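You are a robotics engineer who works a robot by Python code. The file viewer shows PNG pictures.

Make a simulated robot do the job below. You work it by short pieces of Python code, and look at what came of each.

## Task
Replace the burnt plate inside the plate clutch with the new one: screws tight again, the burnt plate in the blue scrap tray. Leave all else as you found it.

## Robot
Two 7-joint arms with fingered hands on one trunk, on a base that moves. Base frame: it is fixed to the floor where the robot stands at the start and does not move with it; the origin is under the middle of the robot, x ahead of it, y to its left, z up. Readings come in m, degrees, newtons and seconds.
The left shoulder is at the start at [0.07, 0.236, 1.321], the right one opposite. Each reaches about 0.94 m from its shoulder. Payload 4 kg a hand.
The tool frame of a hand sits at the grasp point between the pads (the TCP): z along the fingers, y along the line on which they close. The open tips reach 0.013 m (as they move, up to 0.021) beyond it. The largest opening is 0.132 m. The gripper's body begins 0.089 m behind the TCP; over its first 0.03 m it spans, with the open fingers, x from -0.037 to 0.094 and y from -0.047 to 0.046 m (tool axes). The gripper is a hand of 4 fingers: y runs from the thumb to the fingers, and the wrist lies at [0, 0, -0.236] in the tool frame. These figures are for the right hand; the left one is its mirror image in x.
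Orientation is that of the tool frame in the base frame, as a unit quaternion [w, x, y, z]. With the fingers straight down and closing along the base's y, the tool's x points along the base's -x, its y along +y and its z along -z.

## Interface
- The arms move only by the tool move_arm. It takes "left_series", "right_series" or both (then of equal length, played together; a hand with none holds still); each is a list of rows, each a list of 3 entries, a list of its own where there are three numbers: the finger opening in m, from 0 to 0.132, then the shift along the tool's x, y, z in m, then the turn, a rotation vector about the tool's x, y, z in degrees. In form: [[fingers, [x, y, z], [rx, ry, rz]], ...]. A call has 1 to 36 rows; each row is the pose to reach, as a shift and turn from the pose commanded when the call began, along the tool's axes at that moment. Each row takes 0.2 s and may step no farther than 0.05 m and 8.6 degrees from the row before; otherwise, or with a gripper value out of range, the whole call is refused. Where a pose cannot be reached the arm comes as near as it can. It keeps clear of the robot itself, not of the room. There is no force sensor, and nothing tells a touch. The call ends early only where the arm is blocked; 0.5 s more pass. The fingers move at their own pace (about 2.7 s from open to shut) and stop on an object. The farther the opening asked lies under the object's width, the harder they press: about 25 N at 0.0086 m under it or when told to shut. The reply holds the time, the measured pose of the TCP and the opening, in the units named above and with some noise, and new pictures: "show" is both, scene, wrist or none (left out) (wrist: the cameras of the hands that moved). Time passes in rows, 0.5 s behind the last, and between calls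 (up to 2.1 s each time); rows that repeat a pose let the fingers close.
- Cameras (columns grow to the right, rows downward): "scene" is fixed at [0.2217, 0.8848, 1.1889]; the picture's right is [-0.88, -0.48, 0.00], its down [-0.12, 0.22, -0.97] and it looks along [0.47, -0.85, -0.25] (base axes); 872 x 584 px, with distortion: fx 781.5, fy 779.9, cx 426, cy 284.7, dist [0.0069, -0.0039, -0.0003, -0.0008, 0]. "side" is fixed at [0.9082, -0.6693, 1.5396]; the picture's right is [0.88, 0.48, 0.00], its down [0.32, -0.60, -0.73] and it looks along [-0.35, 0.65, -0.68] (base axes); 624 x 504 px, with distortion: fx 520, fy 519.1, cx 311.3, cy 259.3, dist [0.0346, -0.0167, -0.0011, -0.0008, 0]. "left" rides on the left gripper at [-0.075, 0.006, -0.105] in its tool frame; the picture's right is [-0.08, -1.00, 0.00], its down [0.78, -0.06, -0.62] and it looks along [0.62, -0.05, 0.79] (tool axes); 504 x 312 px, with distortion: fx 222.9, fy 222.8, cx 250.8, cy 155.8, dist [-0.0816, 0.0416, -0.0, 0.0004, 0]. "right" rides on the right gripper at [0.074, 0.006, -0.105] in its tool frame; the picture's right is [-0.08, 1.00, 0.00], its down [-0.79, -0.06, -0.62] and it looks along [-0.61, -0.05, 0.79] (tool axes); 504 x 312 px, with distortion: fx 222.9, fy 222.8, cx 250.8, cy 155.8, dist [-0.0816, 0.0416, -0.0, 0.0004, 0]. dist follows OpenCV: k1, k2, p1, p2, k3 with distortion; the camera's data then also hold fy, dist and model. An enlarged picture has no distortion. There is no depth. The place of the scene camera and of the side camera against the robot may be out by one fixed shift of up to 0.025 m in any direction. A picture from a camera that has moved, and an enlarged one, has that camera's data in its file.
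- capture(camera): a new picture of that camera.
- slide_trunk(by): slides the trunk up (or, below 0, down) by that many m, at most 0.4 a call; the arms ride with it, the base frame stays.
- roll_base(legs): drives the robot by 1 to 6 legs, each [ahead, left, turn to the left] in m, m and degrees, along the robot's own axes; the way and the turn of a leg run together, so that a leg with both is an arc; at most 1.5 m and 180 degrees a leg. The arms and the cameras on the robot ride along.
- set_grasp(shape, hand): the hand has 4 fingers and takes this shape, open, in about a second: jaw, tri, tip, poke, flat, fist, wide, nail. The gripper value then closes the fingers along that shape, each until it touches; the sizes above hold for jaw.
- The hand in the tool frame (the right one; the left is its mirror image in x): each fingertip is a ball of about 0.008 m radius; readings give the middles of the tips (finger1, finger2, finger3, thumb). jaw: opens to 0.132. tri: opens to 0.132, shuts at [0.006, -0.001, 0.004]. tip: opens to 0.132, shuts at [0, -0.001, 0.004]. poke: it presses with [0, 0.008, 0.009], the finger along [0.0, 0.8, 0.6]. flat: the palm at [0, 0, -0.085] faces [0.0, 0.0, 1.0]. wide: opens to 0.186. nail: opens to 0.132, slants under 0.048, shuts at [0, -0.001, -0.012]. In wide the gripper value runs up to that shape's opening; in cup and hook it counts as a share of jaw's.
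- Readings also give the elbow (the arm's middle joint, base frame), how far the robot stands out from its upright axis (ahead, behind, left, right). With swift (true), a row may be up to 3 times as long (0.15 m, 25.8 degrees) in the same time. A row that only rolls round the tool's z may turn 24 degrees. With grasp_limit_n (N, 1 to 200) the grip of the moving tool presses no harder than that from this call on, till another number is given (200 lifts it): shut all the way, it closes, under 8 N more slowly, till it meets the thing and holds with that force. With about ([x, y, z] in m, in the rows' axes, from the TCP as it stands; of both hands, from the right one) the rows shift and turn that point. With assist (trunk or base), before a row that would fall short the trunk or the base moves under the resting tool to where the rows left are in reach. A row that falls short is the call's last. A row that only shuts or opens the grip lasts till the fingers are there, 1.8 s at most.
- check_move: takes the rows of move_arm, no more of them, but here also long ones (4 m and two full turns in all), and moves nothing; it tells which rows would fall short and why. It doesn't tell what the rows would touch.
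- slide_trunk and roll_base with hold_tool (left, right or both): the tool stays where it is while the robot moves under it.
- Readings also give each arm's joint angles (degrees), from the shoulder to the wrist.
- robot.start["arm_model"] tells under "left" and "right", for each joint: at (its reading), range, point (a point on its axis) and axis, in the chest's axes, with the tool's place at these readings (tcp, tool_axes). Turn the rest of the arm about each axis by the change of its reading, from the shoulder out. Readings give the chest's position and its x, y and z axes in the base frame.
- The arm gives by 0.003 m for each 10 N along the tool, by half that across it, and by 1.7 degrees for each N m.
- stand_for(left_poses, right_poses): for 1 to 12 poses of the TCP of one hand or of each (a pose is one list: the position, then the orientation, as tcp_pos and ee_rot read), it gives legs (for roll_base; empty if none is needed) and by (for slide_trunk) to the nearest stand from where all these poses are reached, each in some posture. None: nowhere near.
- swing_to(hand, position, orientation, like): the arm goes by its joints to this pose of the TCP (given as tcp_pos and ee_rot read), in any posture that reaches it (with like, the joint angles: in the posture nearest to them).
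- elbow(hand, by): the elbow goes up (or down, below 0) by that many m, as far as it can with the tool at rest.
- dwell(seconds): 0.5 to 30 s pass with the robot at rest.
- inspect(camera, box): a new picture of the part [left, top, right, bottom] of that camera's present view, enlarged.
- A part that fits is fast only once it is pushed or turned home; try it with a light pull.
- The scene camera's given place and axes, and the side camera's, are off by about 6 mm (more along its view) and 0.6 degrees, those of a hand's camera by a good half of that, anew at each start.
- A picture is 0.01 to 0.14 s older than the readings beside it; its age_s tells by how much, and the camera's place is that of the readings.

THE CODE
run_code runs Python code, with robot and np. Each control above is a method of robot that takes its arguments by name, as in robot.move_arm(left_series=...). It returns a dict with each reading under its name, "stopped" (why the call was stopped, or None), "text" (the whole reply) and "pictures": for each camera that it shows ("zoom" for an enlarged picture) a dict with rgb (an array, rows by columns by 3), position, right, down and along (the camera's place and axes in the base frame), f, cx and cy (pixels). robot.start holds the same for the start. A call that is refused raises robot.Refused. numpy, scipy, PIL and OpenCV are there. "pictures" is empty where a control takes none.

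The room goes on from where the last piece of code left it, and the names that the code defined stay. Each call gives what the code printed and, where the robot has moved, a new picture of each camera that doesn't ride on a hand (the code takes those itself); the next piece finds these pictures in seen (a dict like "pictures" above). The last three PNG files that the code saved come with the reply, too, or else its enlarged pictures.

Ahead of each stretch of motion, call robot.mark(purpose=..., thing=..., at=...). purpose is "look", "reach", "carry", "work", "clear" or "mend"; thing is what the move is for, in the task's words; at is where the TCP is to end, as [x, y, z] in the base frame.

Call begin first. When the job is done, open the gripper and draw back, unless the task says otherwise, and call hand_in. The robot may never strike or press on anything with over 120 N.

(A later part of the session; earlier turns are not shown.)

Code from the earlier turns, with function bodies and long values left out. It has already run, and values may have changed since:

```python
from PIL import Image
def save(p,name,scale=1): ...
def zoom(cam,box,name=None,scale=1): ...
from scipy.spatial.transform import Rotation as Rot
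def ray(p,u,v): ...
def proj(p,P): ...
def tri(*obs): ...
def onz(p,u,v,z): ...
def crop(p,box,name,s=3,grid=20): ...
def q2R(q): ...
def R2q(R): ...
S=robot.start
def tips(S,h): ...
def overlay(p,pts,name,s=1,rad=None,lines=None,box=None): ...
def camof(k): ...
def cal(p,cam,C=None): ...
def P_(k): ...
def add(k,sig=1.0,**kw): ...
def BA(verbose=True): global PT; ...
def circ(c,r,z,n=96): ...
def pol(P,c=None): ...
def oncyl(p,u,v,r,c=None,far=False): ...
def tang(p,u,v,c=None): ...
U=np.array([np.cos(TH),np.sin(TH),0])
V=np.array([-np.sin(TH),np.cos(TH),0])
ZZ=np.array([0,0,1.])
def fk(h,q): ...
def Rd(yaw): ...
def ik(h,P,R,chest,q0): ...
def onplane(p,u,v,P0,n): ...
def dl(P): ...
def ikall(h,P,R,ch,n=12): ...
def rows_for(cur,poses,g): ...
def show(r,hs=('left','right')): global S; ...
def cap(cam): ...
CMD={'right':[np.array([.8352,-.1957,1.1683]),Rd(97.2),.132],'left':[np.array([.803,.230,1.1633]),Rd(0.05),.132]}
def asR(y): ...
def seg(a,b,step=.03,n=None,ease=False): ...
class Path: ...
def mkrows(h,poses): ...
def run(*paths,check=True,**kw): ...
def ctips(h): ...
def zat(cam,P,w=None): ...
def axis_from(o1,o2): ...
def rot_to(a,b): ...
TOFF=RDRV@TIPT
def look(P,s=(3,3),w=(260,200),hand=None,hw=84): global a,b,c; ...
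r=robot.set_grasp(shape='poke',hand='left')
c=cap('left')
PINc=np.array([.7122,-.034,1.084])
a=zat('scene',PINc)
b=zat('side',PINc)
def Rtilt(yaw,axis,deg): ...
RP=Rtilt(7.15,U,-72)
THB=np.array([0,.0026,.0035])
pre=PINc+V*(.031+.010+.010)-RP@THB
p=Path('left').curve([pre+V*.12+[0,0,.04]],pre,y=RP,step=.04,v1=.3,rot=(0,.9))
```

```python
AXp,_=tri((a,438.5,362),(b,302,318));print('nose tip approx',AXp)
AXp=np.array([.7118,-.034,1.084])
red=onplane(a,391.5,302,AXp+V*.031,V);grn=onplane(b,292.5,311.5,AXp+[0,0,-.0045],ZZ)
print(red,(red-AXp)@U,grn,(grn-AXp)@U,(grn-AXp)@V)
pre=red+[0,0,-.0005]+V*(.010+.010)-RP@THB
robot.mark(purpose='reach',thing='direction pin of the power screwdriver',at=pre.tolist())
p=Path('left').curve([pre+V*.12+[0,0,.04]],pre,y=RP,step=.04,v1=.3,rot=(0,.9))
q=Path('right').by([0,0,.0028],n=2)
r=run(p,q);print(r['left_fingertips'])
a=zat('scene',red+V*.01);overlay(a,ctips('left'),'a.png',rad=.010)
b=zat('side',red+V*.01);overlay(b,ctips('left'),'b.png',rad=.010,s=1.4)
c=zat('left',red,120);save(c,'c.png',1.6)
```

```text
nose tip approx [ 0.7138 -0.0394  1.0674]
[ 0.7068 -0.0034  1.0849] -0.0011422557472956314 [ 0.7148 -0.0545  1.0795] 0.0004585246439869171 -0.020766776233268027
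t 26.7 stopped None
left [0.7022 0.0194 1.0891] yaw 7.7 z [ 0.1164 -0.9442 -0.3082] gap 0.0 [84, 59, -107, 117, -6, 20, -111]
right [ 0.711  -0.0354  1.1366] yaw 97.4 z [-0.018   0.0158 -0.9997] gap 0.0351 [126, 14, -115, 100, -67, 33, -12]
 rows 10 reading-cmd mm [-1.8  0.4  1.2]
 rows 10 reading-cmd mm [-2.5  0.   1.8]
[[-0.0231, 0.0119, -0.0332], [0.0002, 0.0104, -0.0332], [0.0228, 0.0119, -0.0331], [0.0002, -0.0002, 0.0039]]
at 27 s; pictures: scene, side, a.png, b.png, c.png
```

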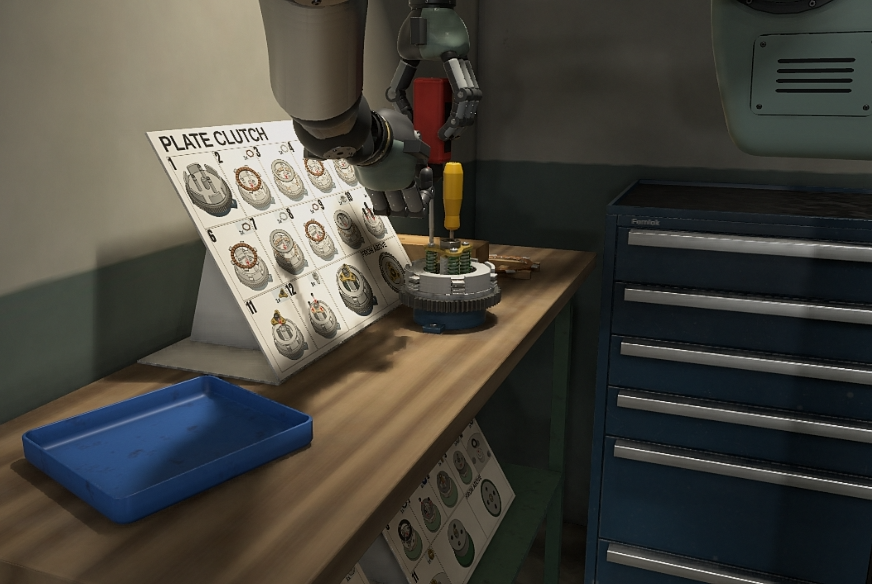

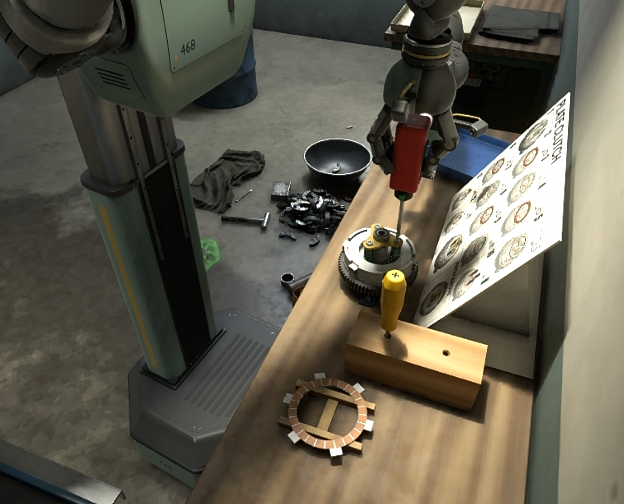

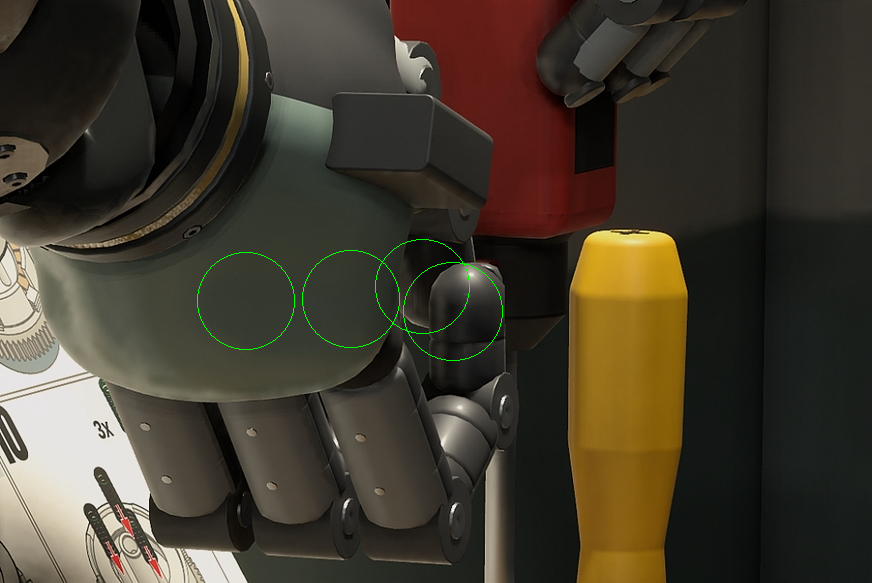

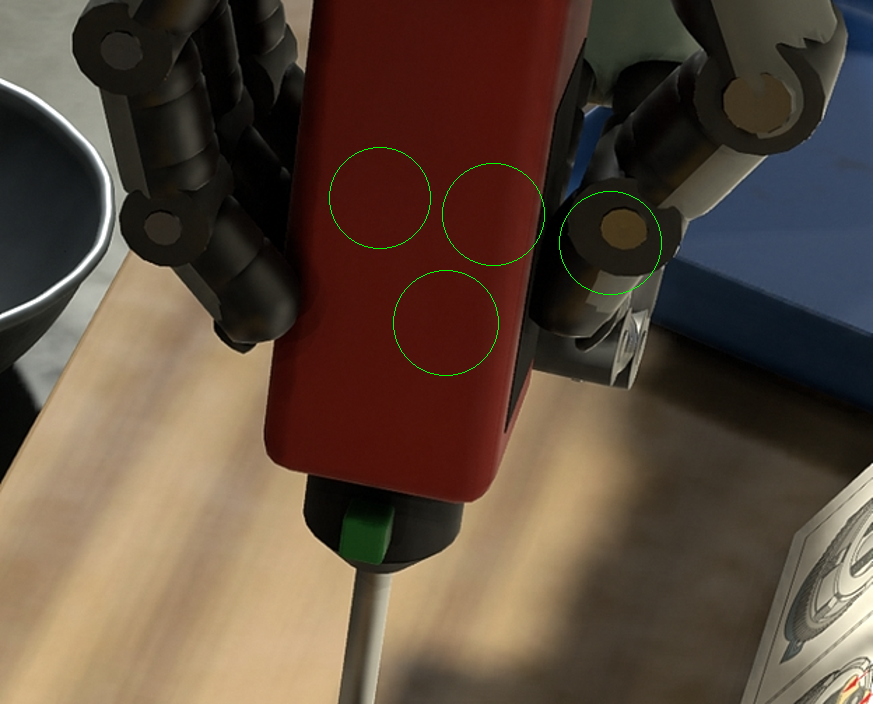

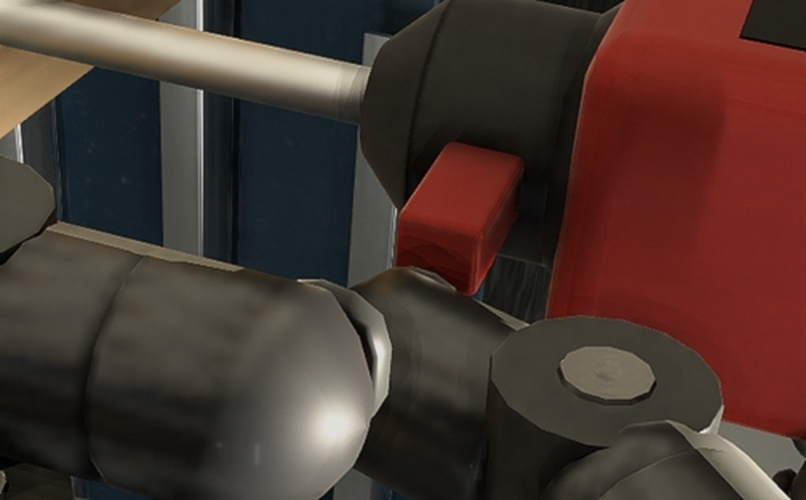

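```python
robot.mark(purpose='work',thing='direction pin of the power screwdriver',at=(CMD['left'][0]+U*.002-V*.02+[0,0,-.0035]).tolist())
p=Path('left').by(U*.002-V*.006+[0,0,-.0035],n=1).by(-V*.014,n=3)
r=run(p);print(r['left_fingertips'])
a=zat('side',PINc-ZZ*.04,140);save(a,'a.png',1.4)
b=zat('right',PINc-ZZ*.03,110);save(b,'b.png',1.6)
c=zat('left',red,120);save(c,'c.png',1.6)
```

```text
t 28.1 stopped None
left [ 0.7074 -0.0005  1.0863] yaw 7.7 z [ 0.1164 -0.9442 -0.3082] gap 0.0 [84, 56, -106, 116, -6, 18, -111]
 rows 4 reading-cmd mm [-1.1  0.1  1.9]
[[-0.0231, 0.0119, -0.0332], [0.0002, 0.0104, -0.0332], [0.0228, 0.0119, -0.0331], [0.0004, 0.0014, 0.004]]
at 28 s; pictures: scene, side, a.png, b.png, c.png
```

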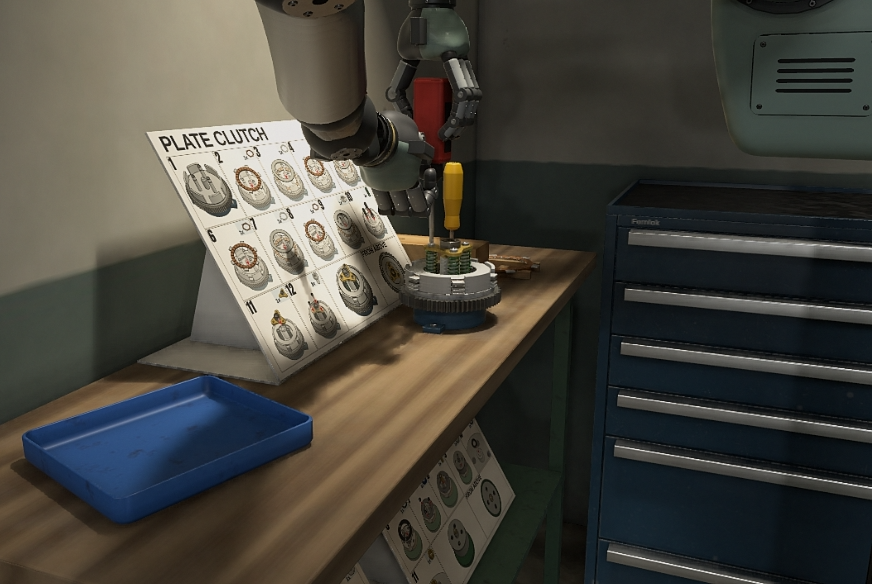

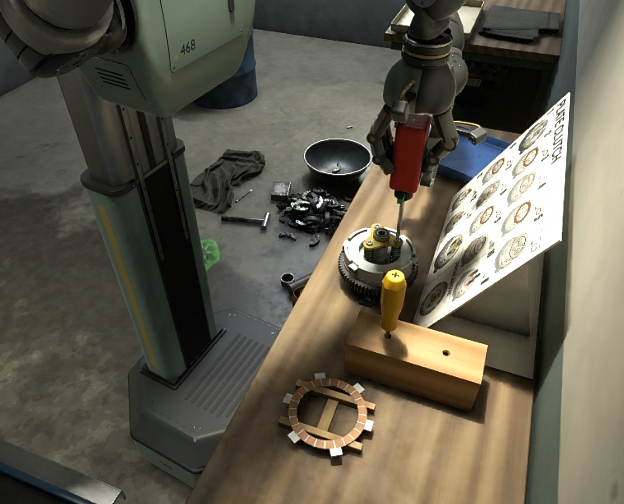

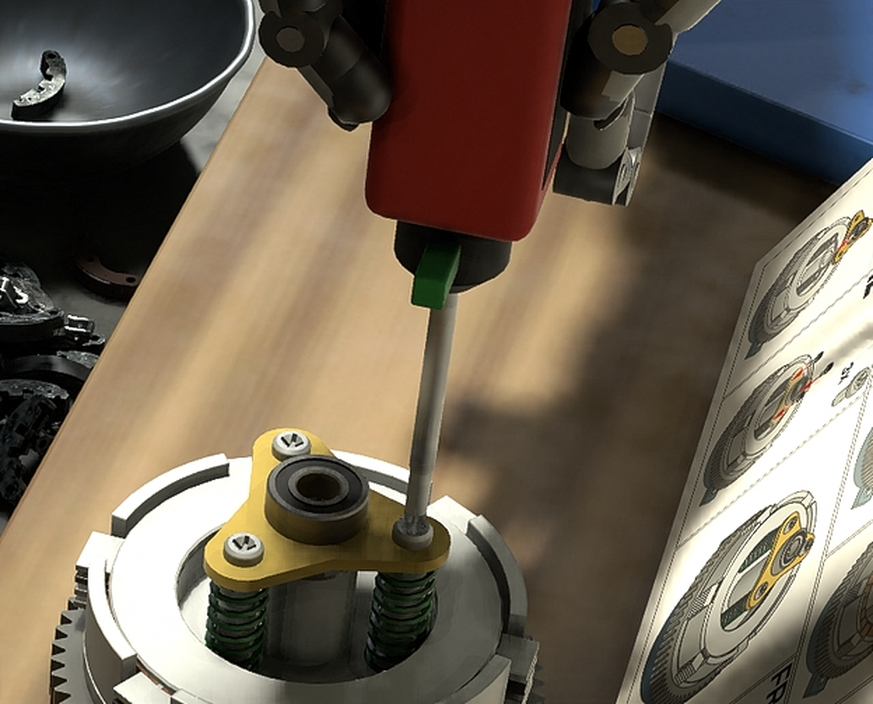

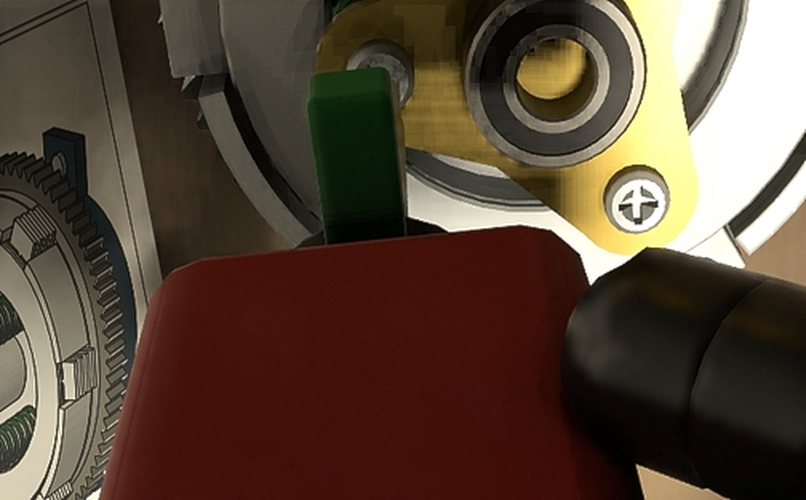

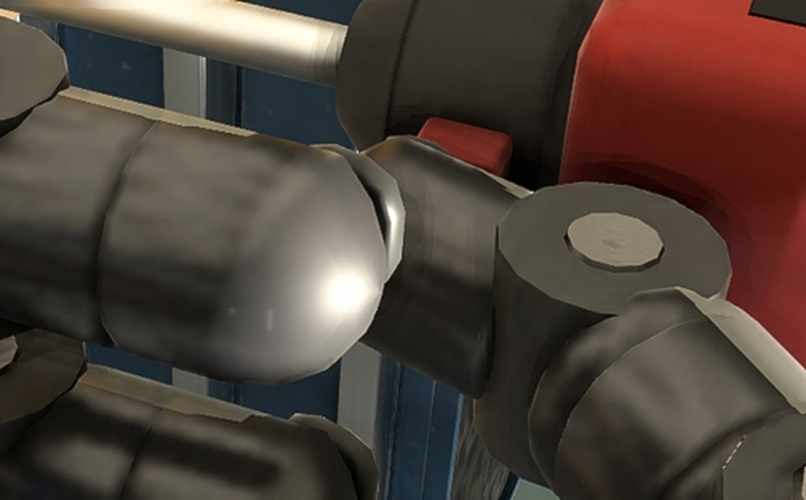

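```python
grn=onplane(a,428/1.4,308/1.4,AXp+[0,0,-.0045],ZZ);print('green end',(grn-AXp)@V)
LW=np.array([.665,.20,1.075])
p=Path('left').by(V*.02,n=1).curve([CMD['left'][0]+V*.12],LW,y=157.15,step=.04,v0=1.5,rot=(0.05,1))
print(len(p.p))
q=Path('right').wait(len(p.p)-2).by([0,0,-.002],n=1)
robot.mark(purpose='work',thing='first screw (loosen)',at=q.last[0].tolist())
r=run(p,q)
look(PT['sA']+[0,0,.004],s=(5,5),w=(180,160),hand='right')
```

```text
green end -0.030773681837297465
21
t 32.7 stopped None
left [0.6624 0.1999 1.0747] yaw 157.0 z [-0.0043 -0.0012 -1.    ] gap 0.0 [123, 41, -119, 121, -72, 18, 54]
right [ 0.7113 -0.0353  1.1363] yaw 97.4 z [-0.0195  0.0172 -0.9997] gap 0.0353 [126, 13, -116, 100, -67, 33, -12]
 rows 21 reading-cmd mm [-2.6 -0.1 -0.3]
 rows 21 reading-cmd mm [-2.2  0.1  3.5]
at 33 s; pictures: scene, side, a.png, b.png, c.png
```

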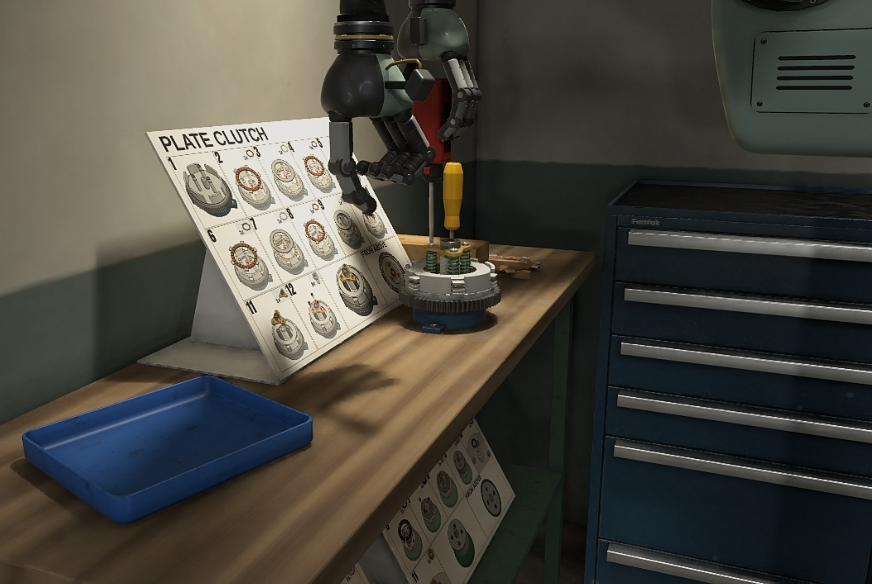

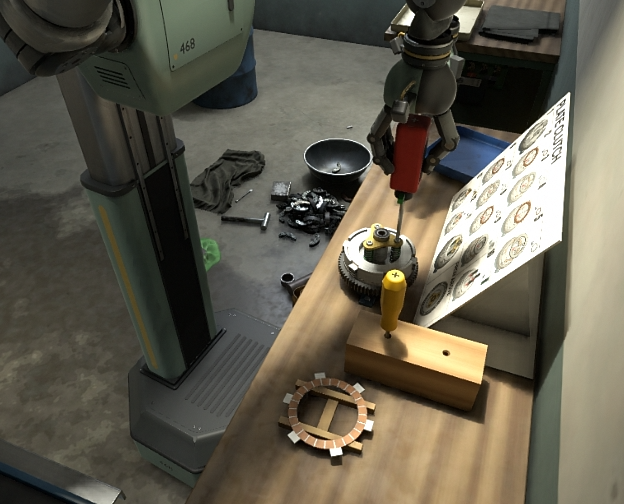

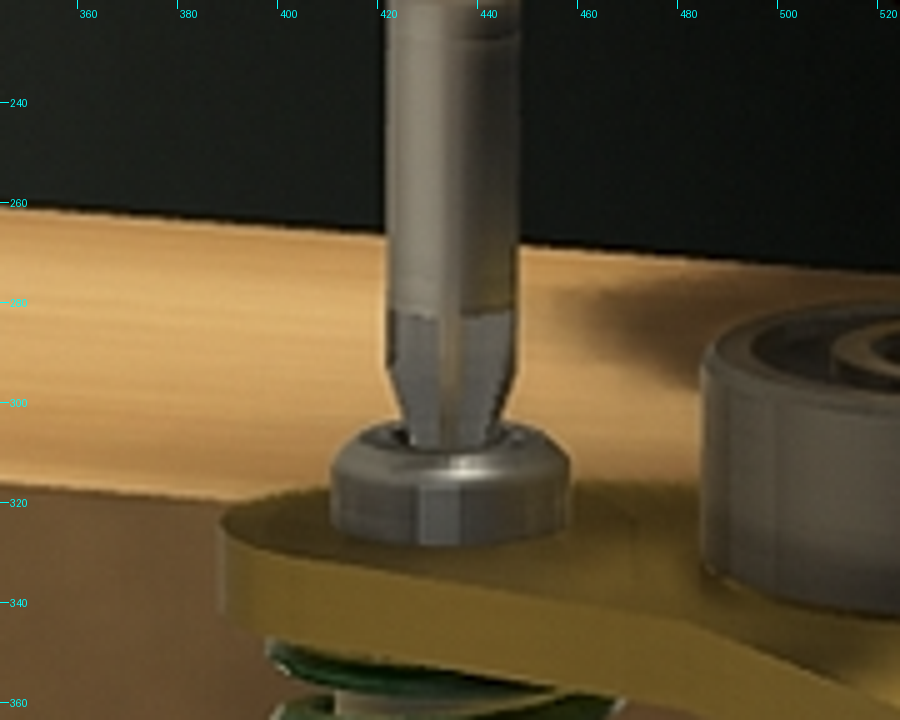

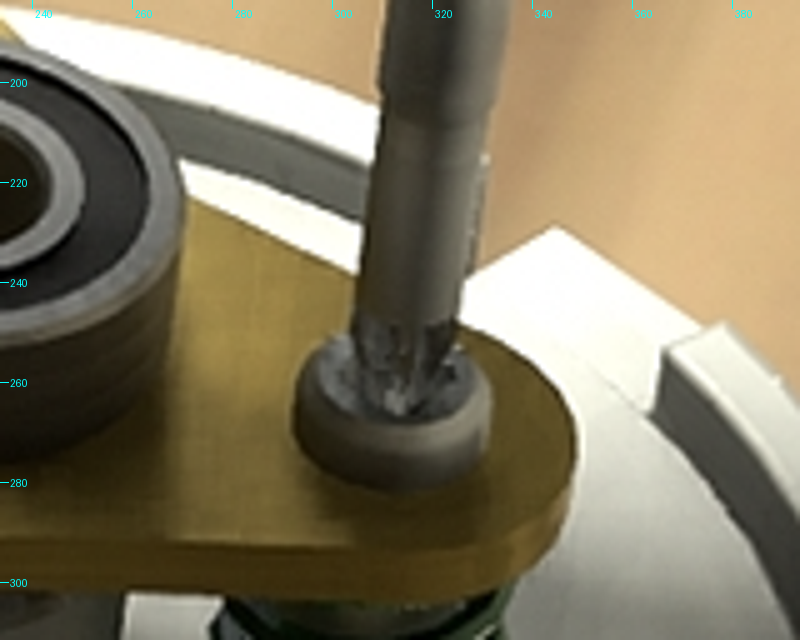

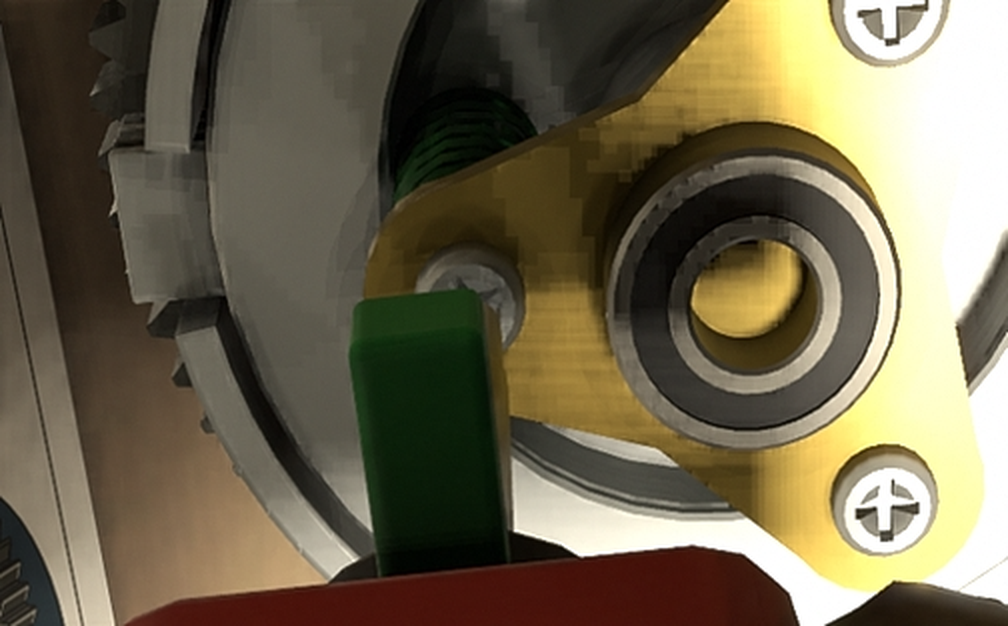

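```python
def strip(ims,name,s=3):
    W=sum(i.width for i in ims);o=Image.new('RGB',(W,max(i.height for i in ims)));x=0
    for i in ims: o.paste(i,(x,0));x+=i.width
    o.resize((int(o.width*s),int(o.height*s)),Image.BICUBIC).save(name)
def snip(cam,P,w=90,up=110,dn=60):
    p=zat(cam,P);u,v=proj(p,np.array(P))[0].astype(int);return Image.fromarray(p['rgb']).crop((u-w//2,v-up,u+w//2,v+dn))
ims=[snip('scene',PT['sA'])]
r=robot.dwell(seconds=1.0);show(r,['right'])
ims.append(snip('scene',PT['sA']));strip(ims,'a.png',4)
```

```text
t 33.7 stopped None
right [ 0.7111 -0.0351  1.1362] yaw 97.4 z [-0.018   0.0158 -0.9997] gap 0.0353 [126, 13, -116, 100, -67, 33, -12]
at 34 s; pictures: scene, side, a.png
```

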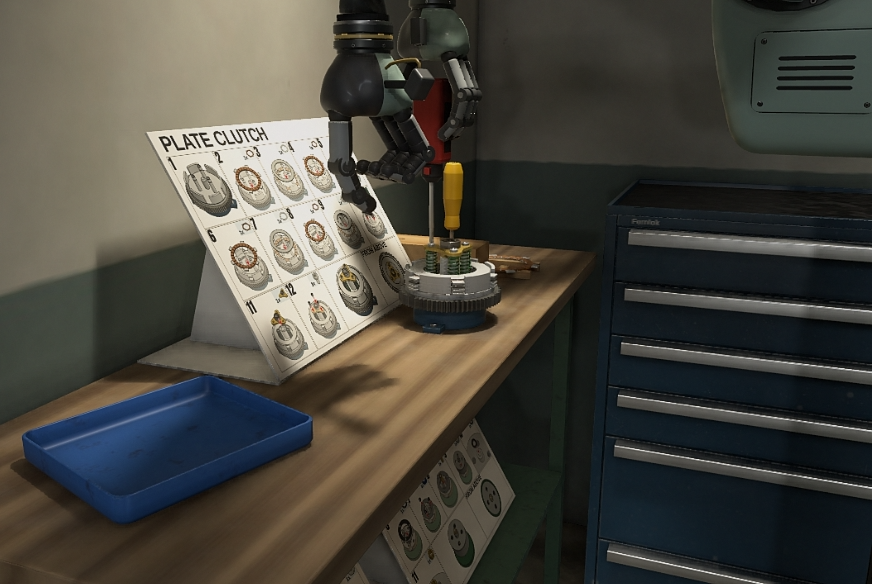

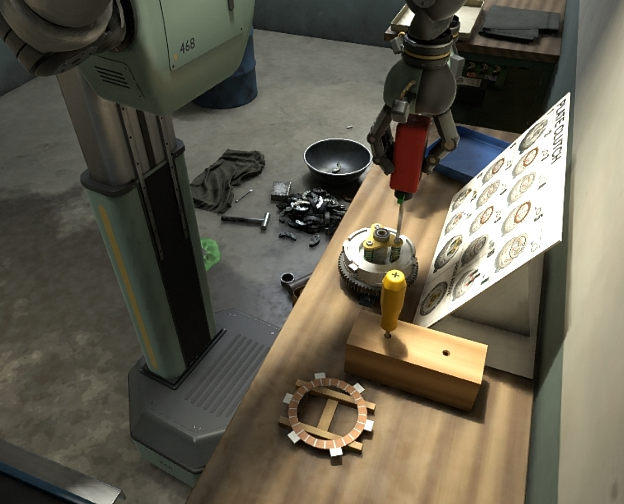

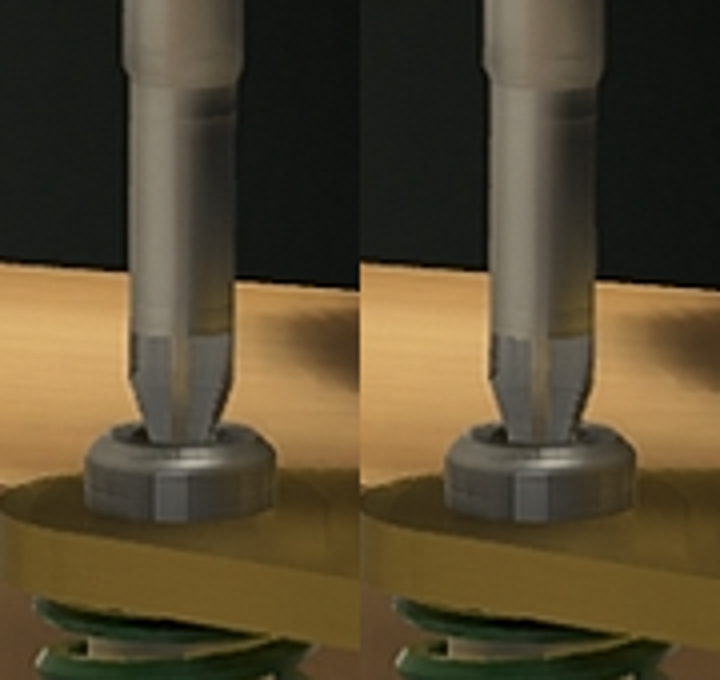

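```python
ims=[snip('scene',PT['sA'])]
r=run(Path('right').by([0,0,-.0025],n=1).wait(1),check=False)
ims.append(snip('scene',PT['sA']));ims.append(snip('scene',PT['sA']));strip(ims,'a.png',4)
b=zat('side',PINc-ZZ*.04,140);save(b,'b.png',1.4)
```

```text
t 34.5 stopped None
right [ 0.7116 -0.0352  1.1366] yaw 97.1 z [-0.0168  0.0202 -0.9997] gap 0.0354 [126, 13, -116, 100, -67, 33, -12]
 rows 2 reading-cmd mm [-1.9  0.2  6.3]
at 35 s; pictures: scene, side, a.png, b.png
```

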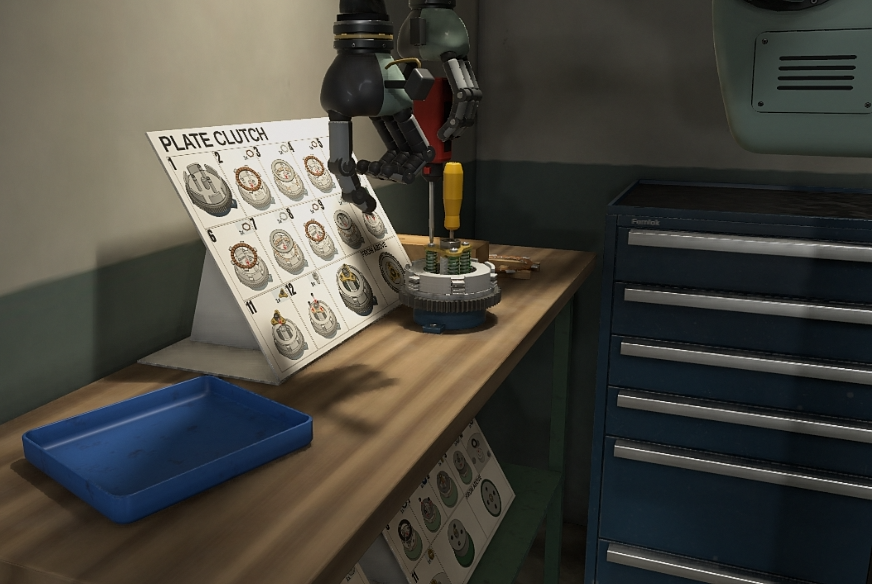

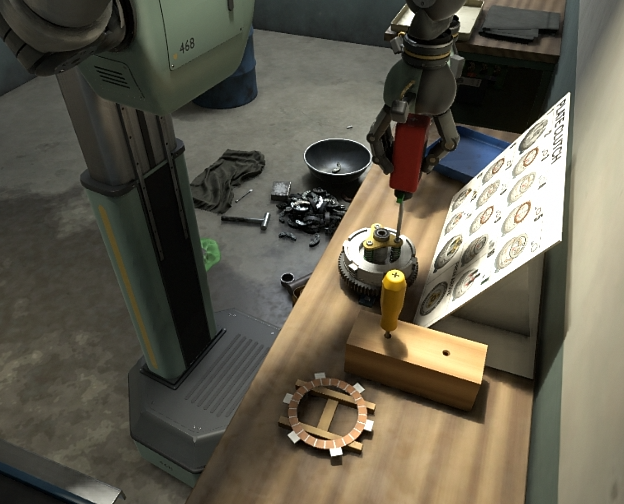

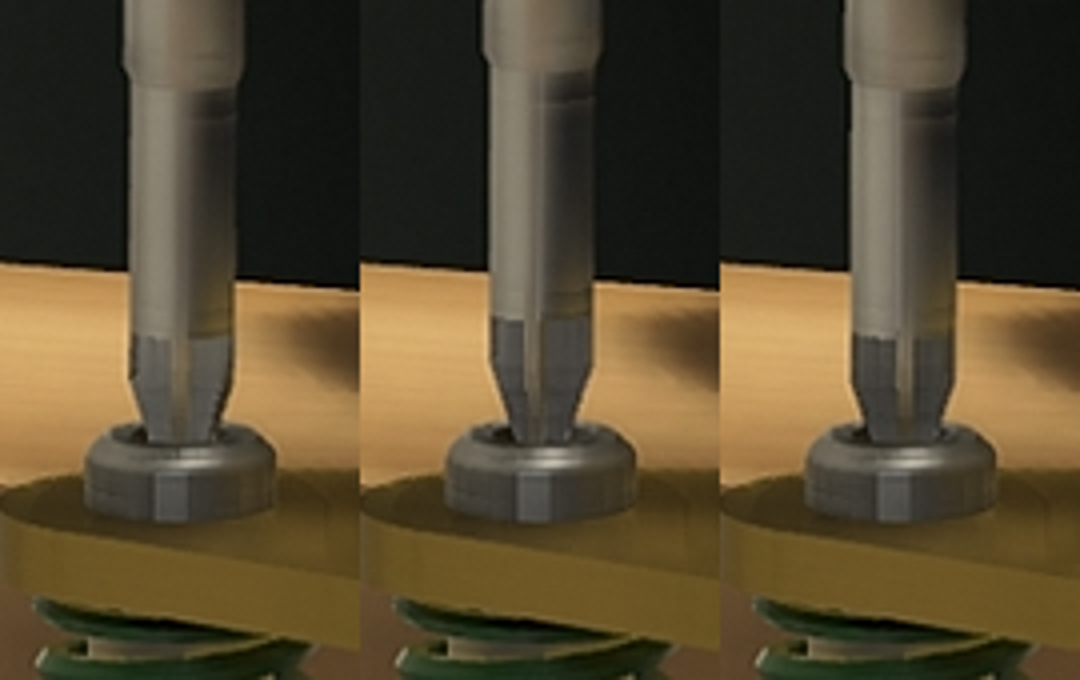

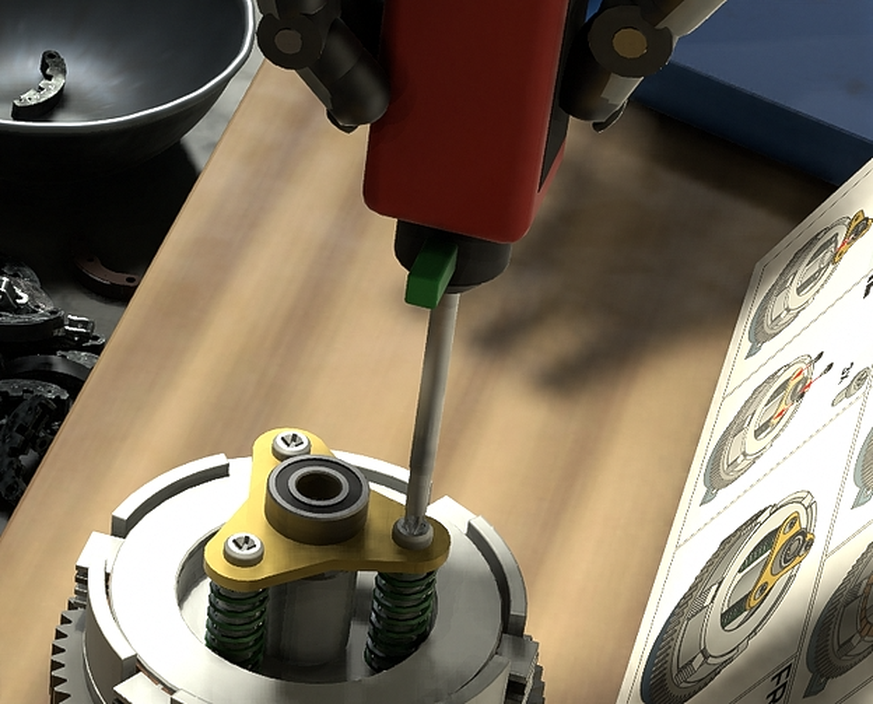

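```python
ims=[]
r=run(Path('right').by([0,0,-.004],n=1),check=False)
ims.append(snip('scene',PT['sA']));ims.append(snip('scene',PT['sA']));strip(ims,'a.png',4)
b=zat('side',PINc-ZZ*.04,140);save(b,'b.png',1.4)
```

```text
t 37.5 stopped None
right [ 0.7098 -0.0336  1.1353] yaw 96.9 z [-0.0196  0.0201 -0.9996] gap 0.0377 [126, 13, -116, 100, -67, 33, -12]
 rows 1 reading-cmd mm [-3.7  1.8  9. ]
at 38 s; pictures: scene, side, a.png, b.png
```

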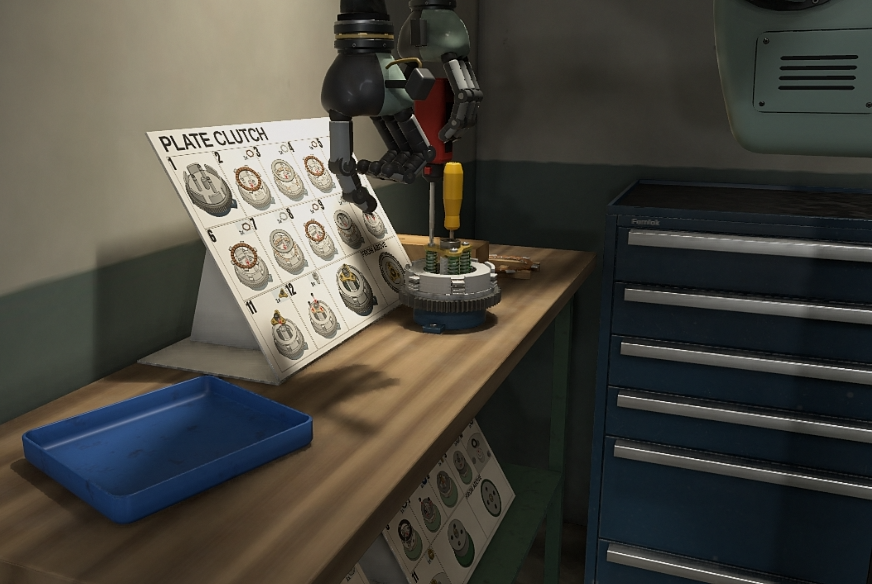

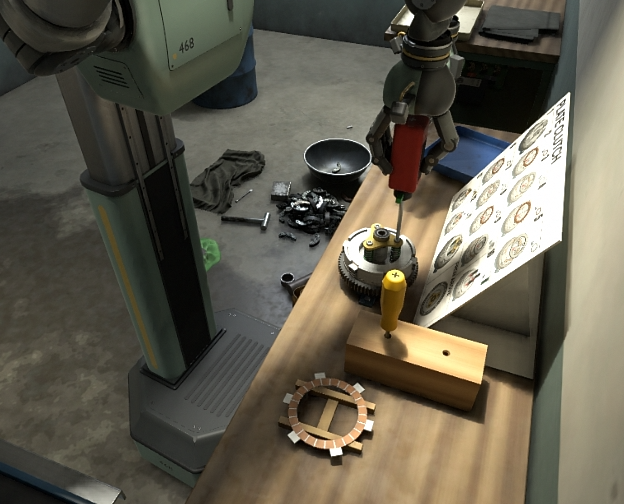

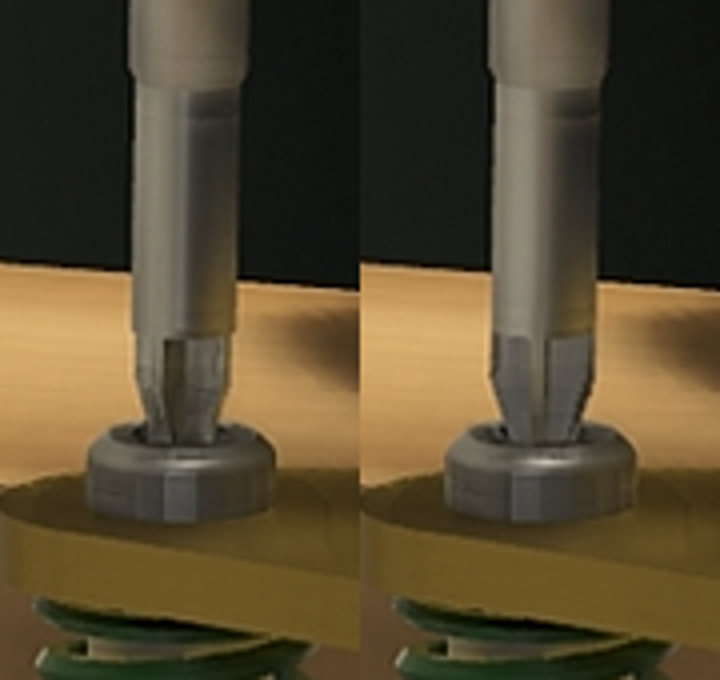

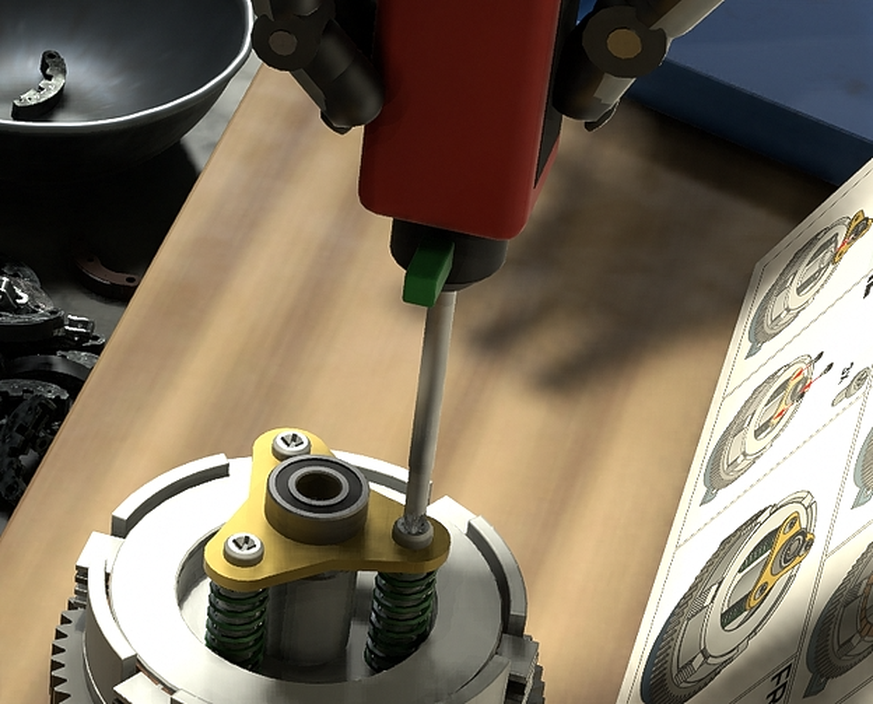

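```python
ims=[snip('scene',PT['sA']) for i in range(3)];strip(ims,'a.png',4)
ims=[snip('side',PT['sA'],70,60,35) for i in range(3)];strip(ims,'b.png',5)
c=cap('right');c=zat('right',PT['sA']+[0,0,.1],200);save(c,'c.png',2)
print(S['right_fingertips'])
```

```text
[[0.0225, 0.0236, 0.0044], [0.0002, 0.0277, 0.0055], [-0.0233, 0.0247, 0.0048], [-0.0002, -0.0273, 0.0015]]
at 41 s; pictures: a.png, b.png, c.png
```

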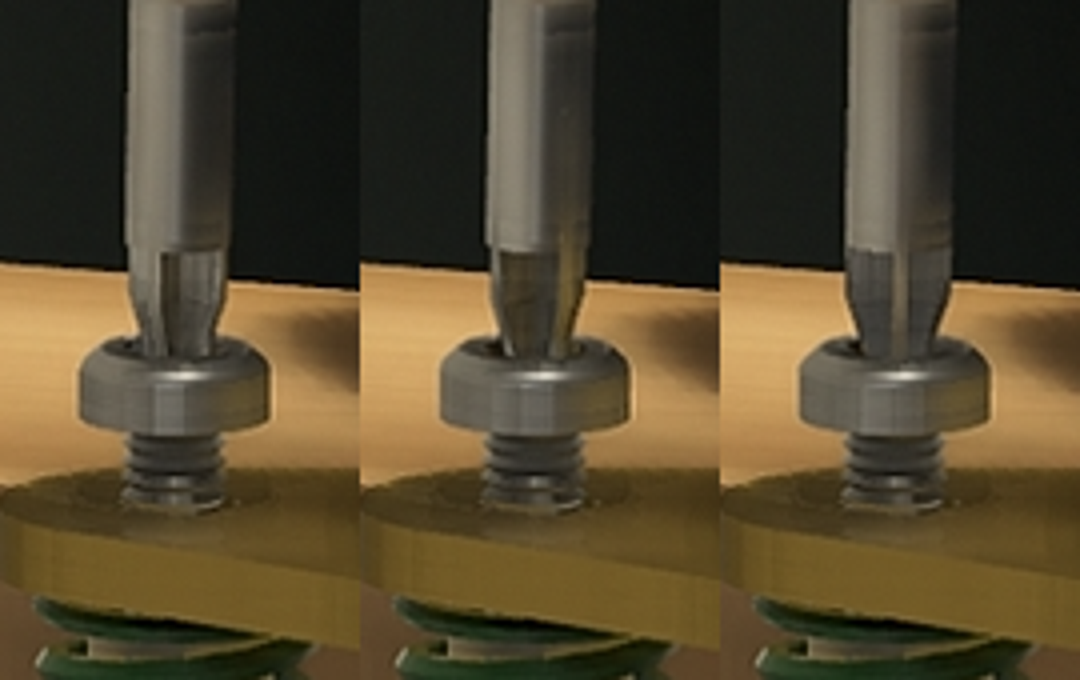

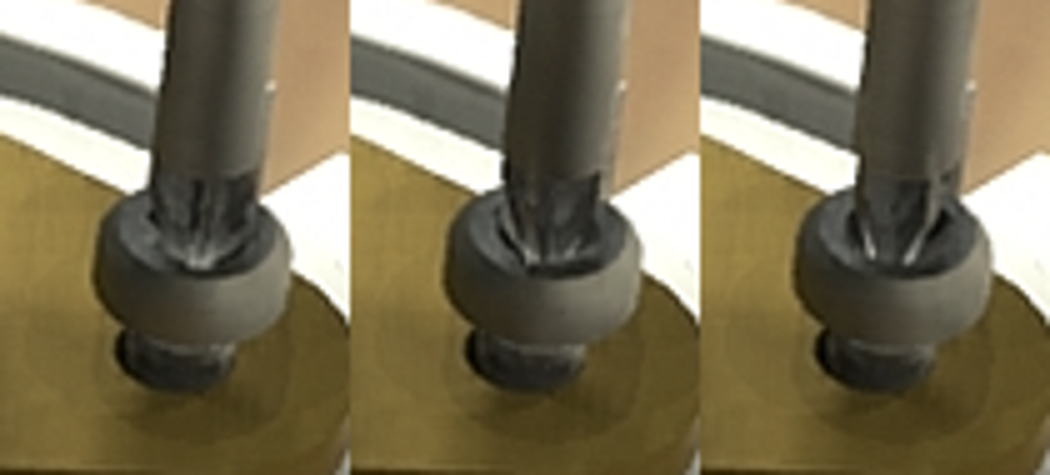

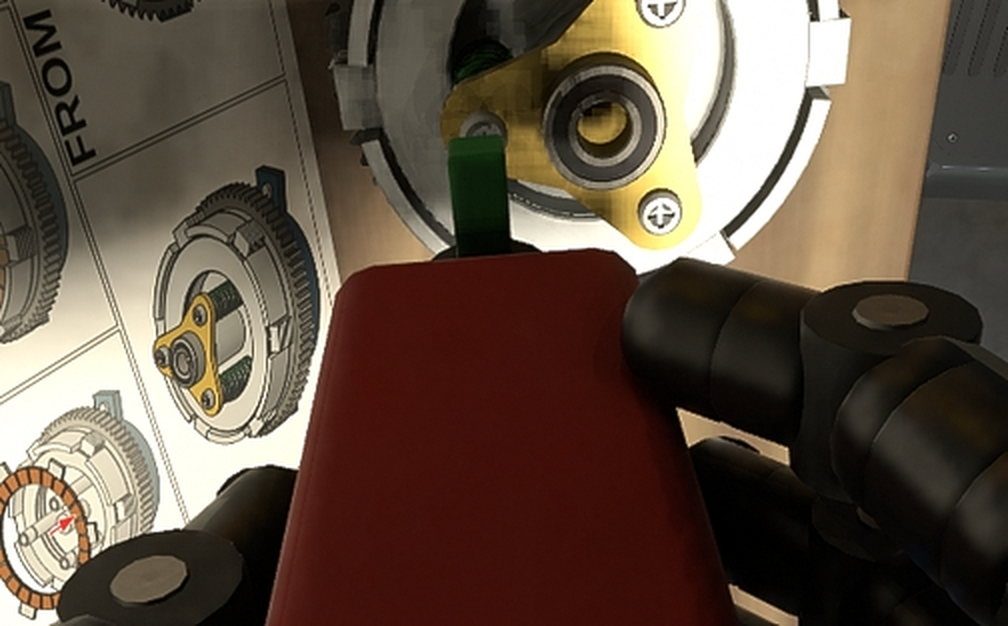

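```python
robot.mark(purpose='clear',thing='first screw',at=(CMD['right'][0]+[0,0,.024]).tolist())
r=run(Path('right').by([0,0,.012],n=1).by([0,0,.012],n=2),check=False);print(r['right_fingertips'],CMD['right'][0])
look(PT['sA']+[0,0,.008],s=(4,5),w=(240,160),hand='right')
```

```text
t 42.3 stopped None
right [ 0.7112 -0.0352  1.1528] yaw 97.3 z [-0.018   0.0158 -0.9997] gap 0.0375 [128, 13, -115, 99, -68, 35, -13]
 rows 3 reading-cmd mm [-2.3  0.2  2.5]
[[0.0225, 0.0236, 0.0044], [0.0002, 0.0277, 0.0055], [-0.0233, 0.0247, 0.0048], [-0.0002, -0.0273, 0.0015]] [ 0.7135 -0.0354  1.1503]
at 42 s; pictures: scene, side, a.png, b.png, c.png
```

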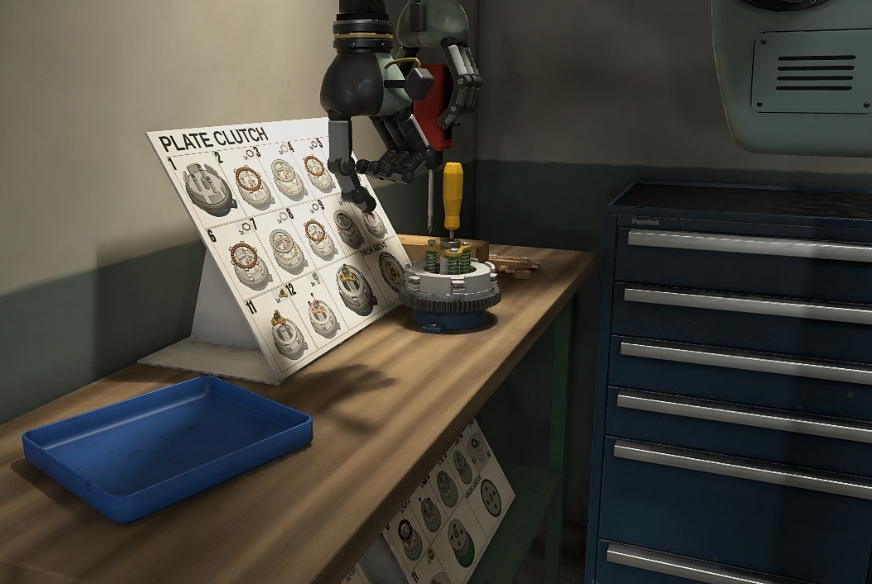

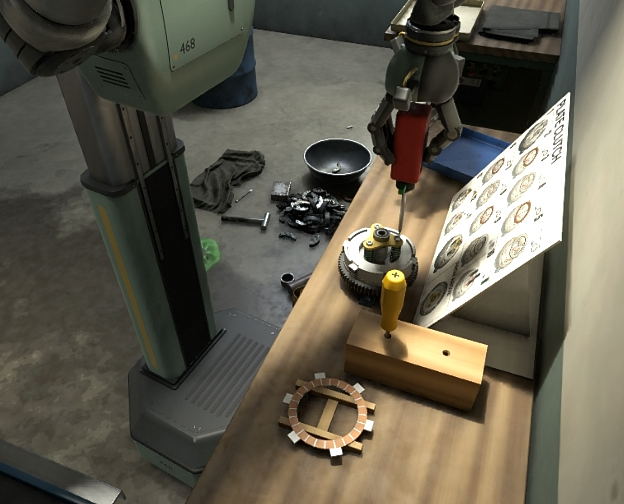

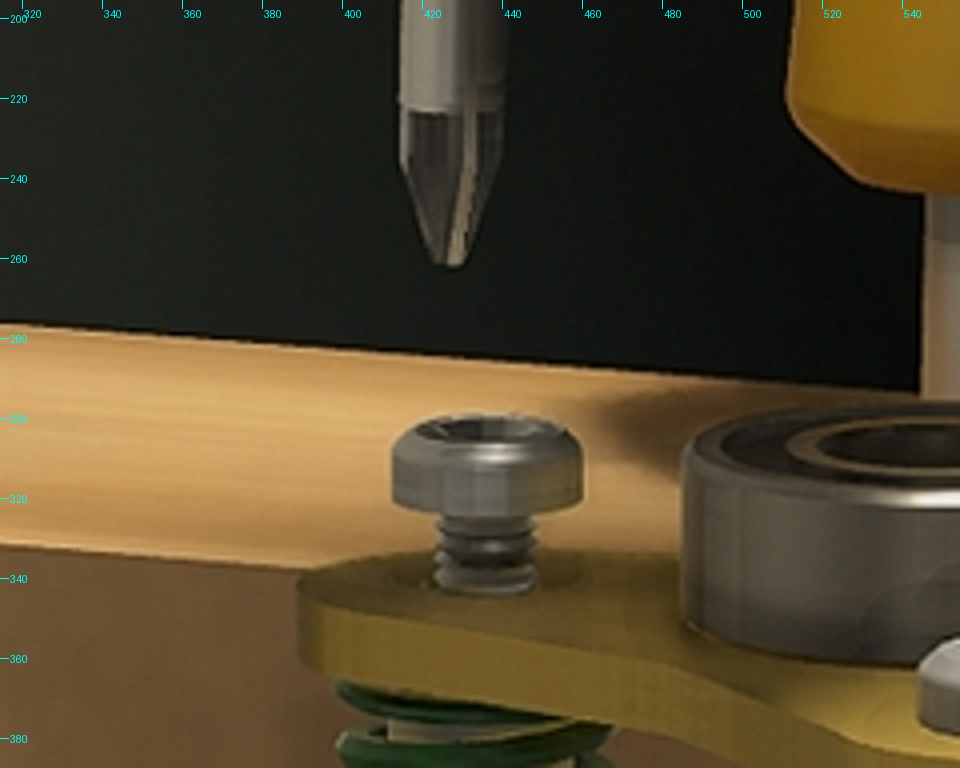

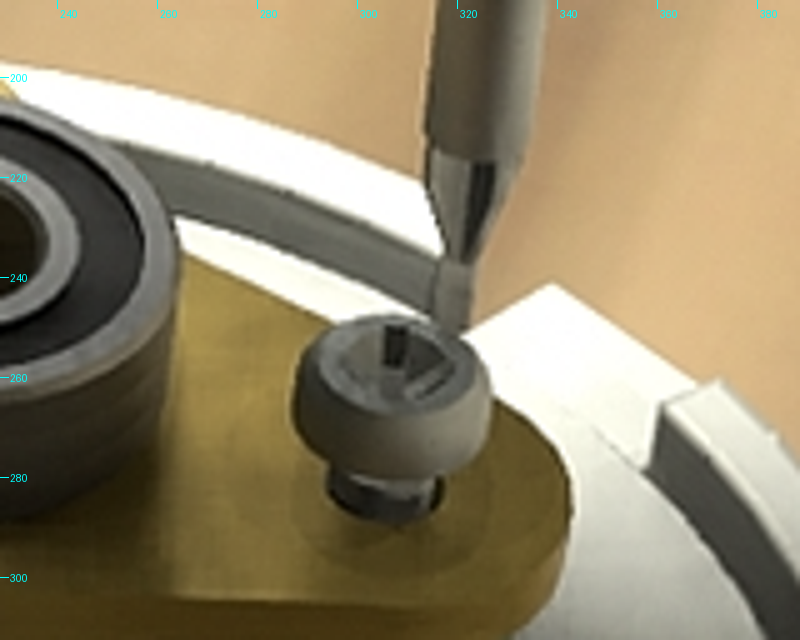

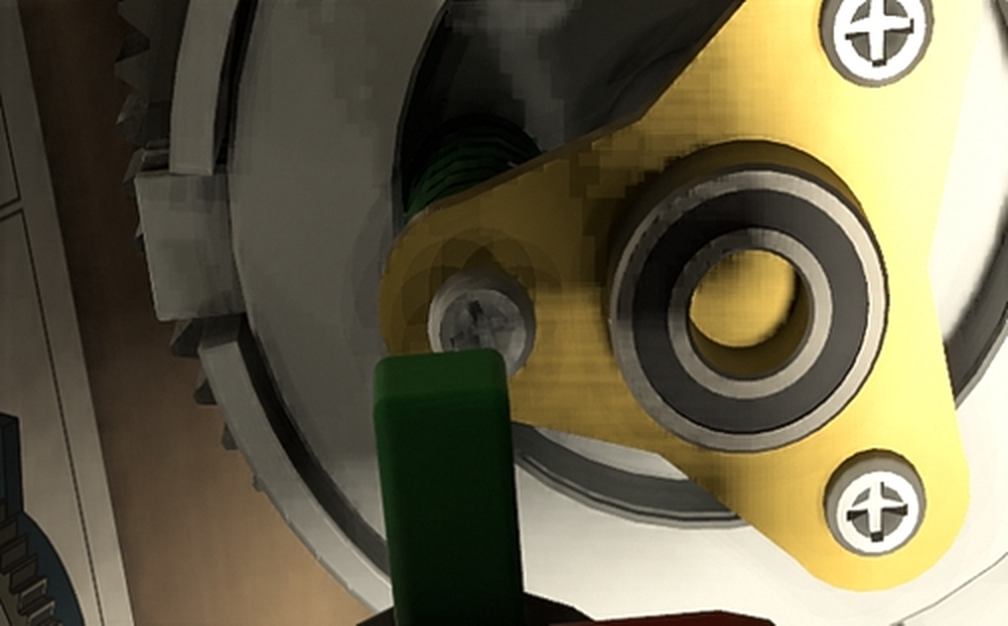

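```python
T,e=tri((a,426.5,261.3),(b,319.7,236));print(T,e,T-CMD['right'][0],TOFF)
H,e=tri((a,436.3,302.7),(b,307.3,257.5));print('head',H,e)
TOFF=T-CMD['right'][0]
HD={k:PT['s'+k]+[.0001,-.0002,.0006] for k in 'ABC'}
tgt=HD['B']+[0,0,.002]-TOFF
robot.mark(purpose='reach',thing='second screw',at=tgt.tolist())
P0=CMD['right'][0]
r=run(Path('right').curve([P0*.5+tgt*.5+[0,0,.01],tgt+[0,0,.016]],tgt,step=.016,v1=.3))
look(HD['B']+[0,0,.002],s=(4,5),w=(200,160))
```

```text
[ 0.7147 -0.0347  0.9993] [0.00015455216534336494, 0.0001545521653434895] [ 0.0012  0.0007 -0.151 ] [-0.0025  0.0017 -0.1539]
head [ 0.7119 -0.0343  0.9901] [0.00011774155688636188, 0.00011774155688632114]
t 43.8 stopped None
right [ 0.6654 -0.0148  1.1407] yaw 97.3 z [-0.018   0.0158 -0.9997] gap 0.0375 [127, 14, -110, 108, -68, 32, -4]
 rows 5 reading-cmd mm [-2.3  1.7  2.4]
at 44 s; pictures: scene, side, a.png, b.png
```

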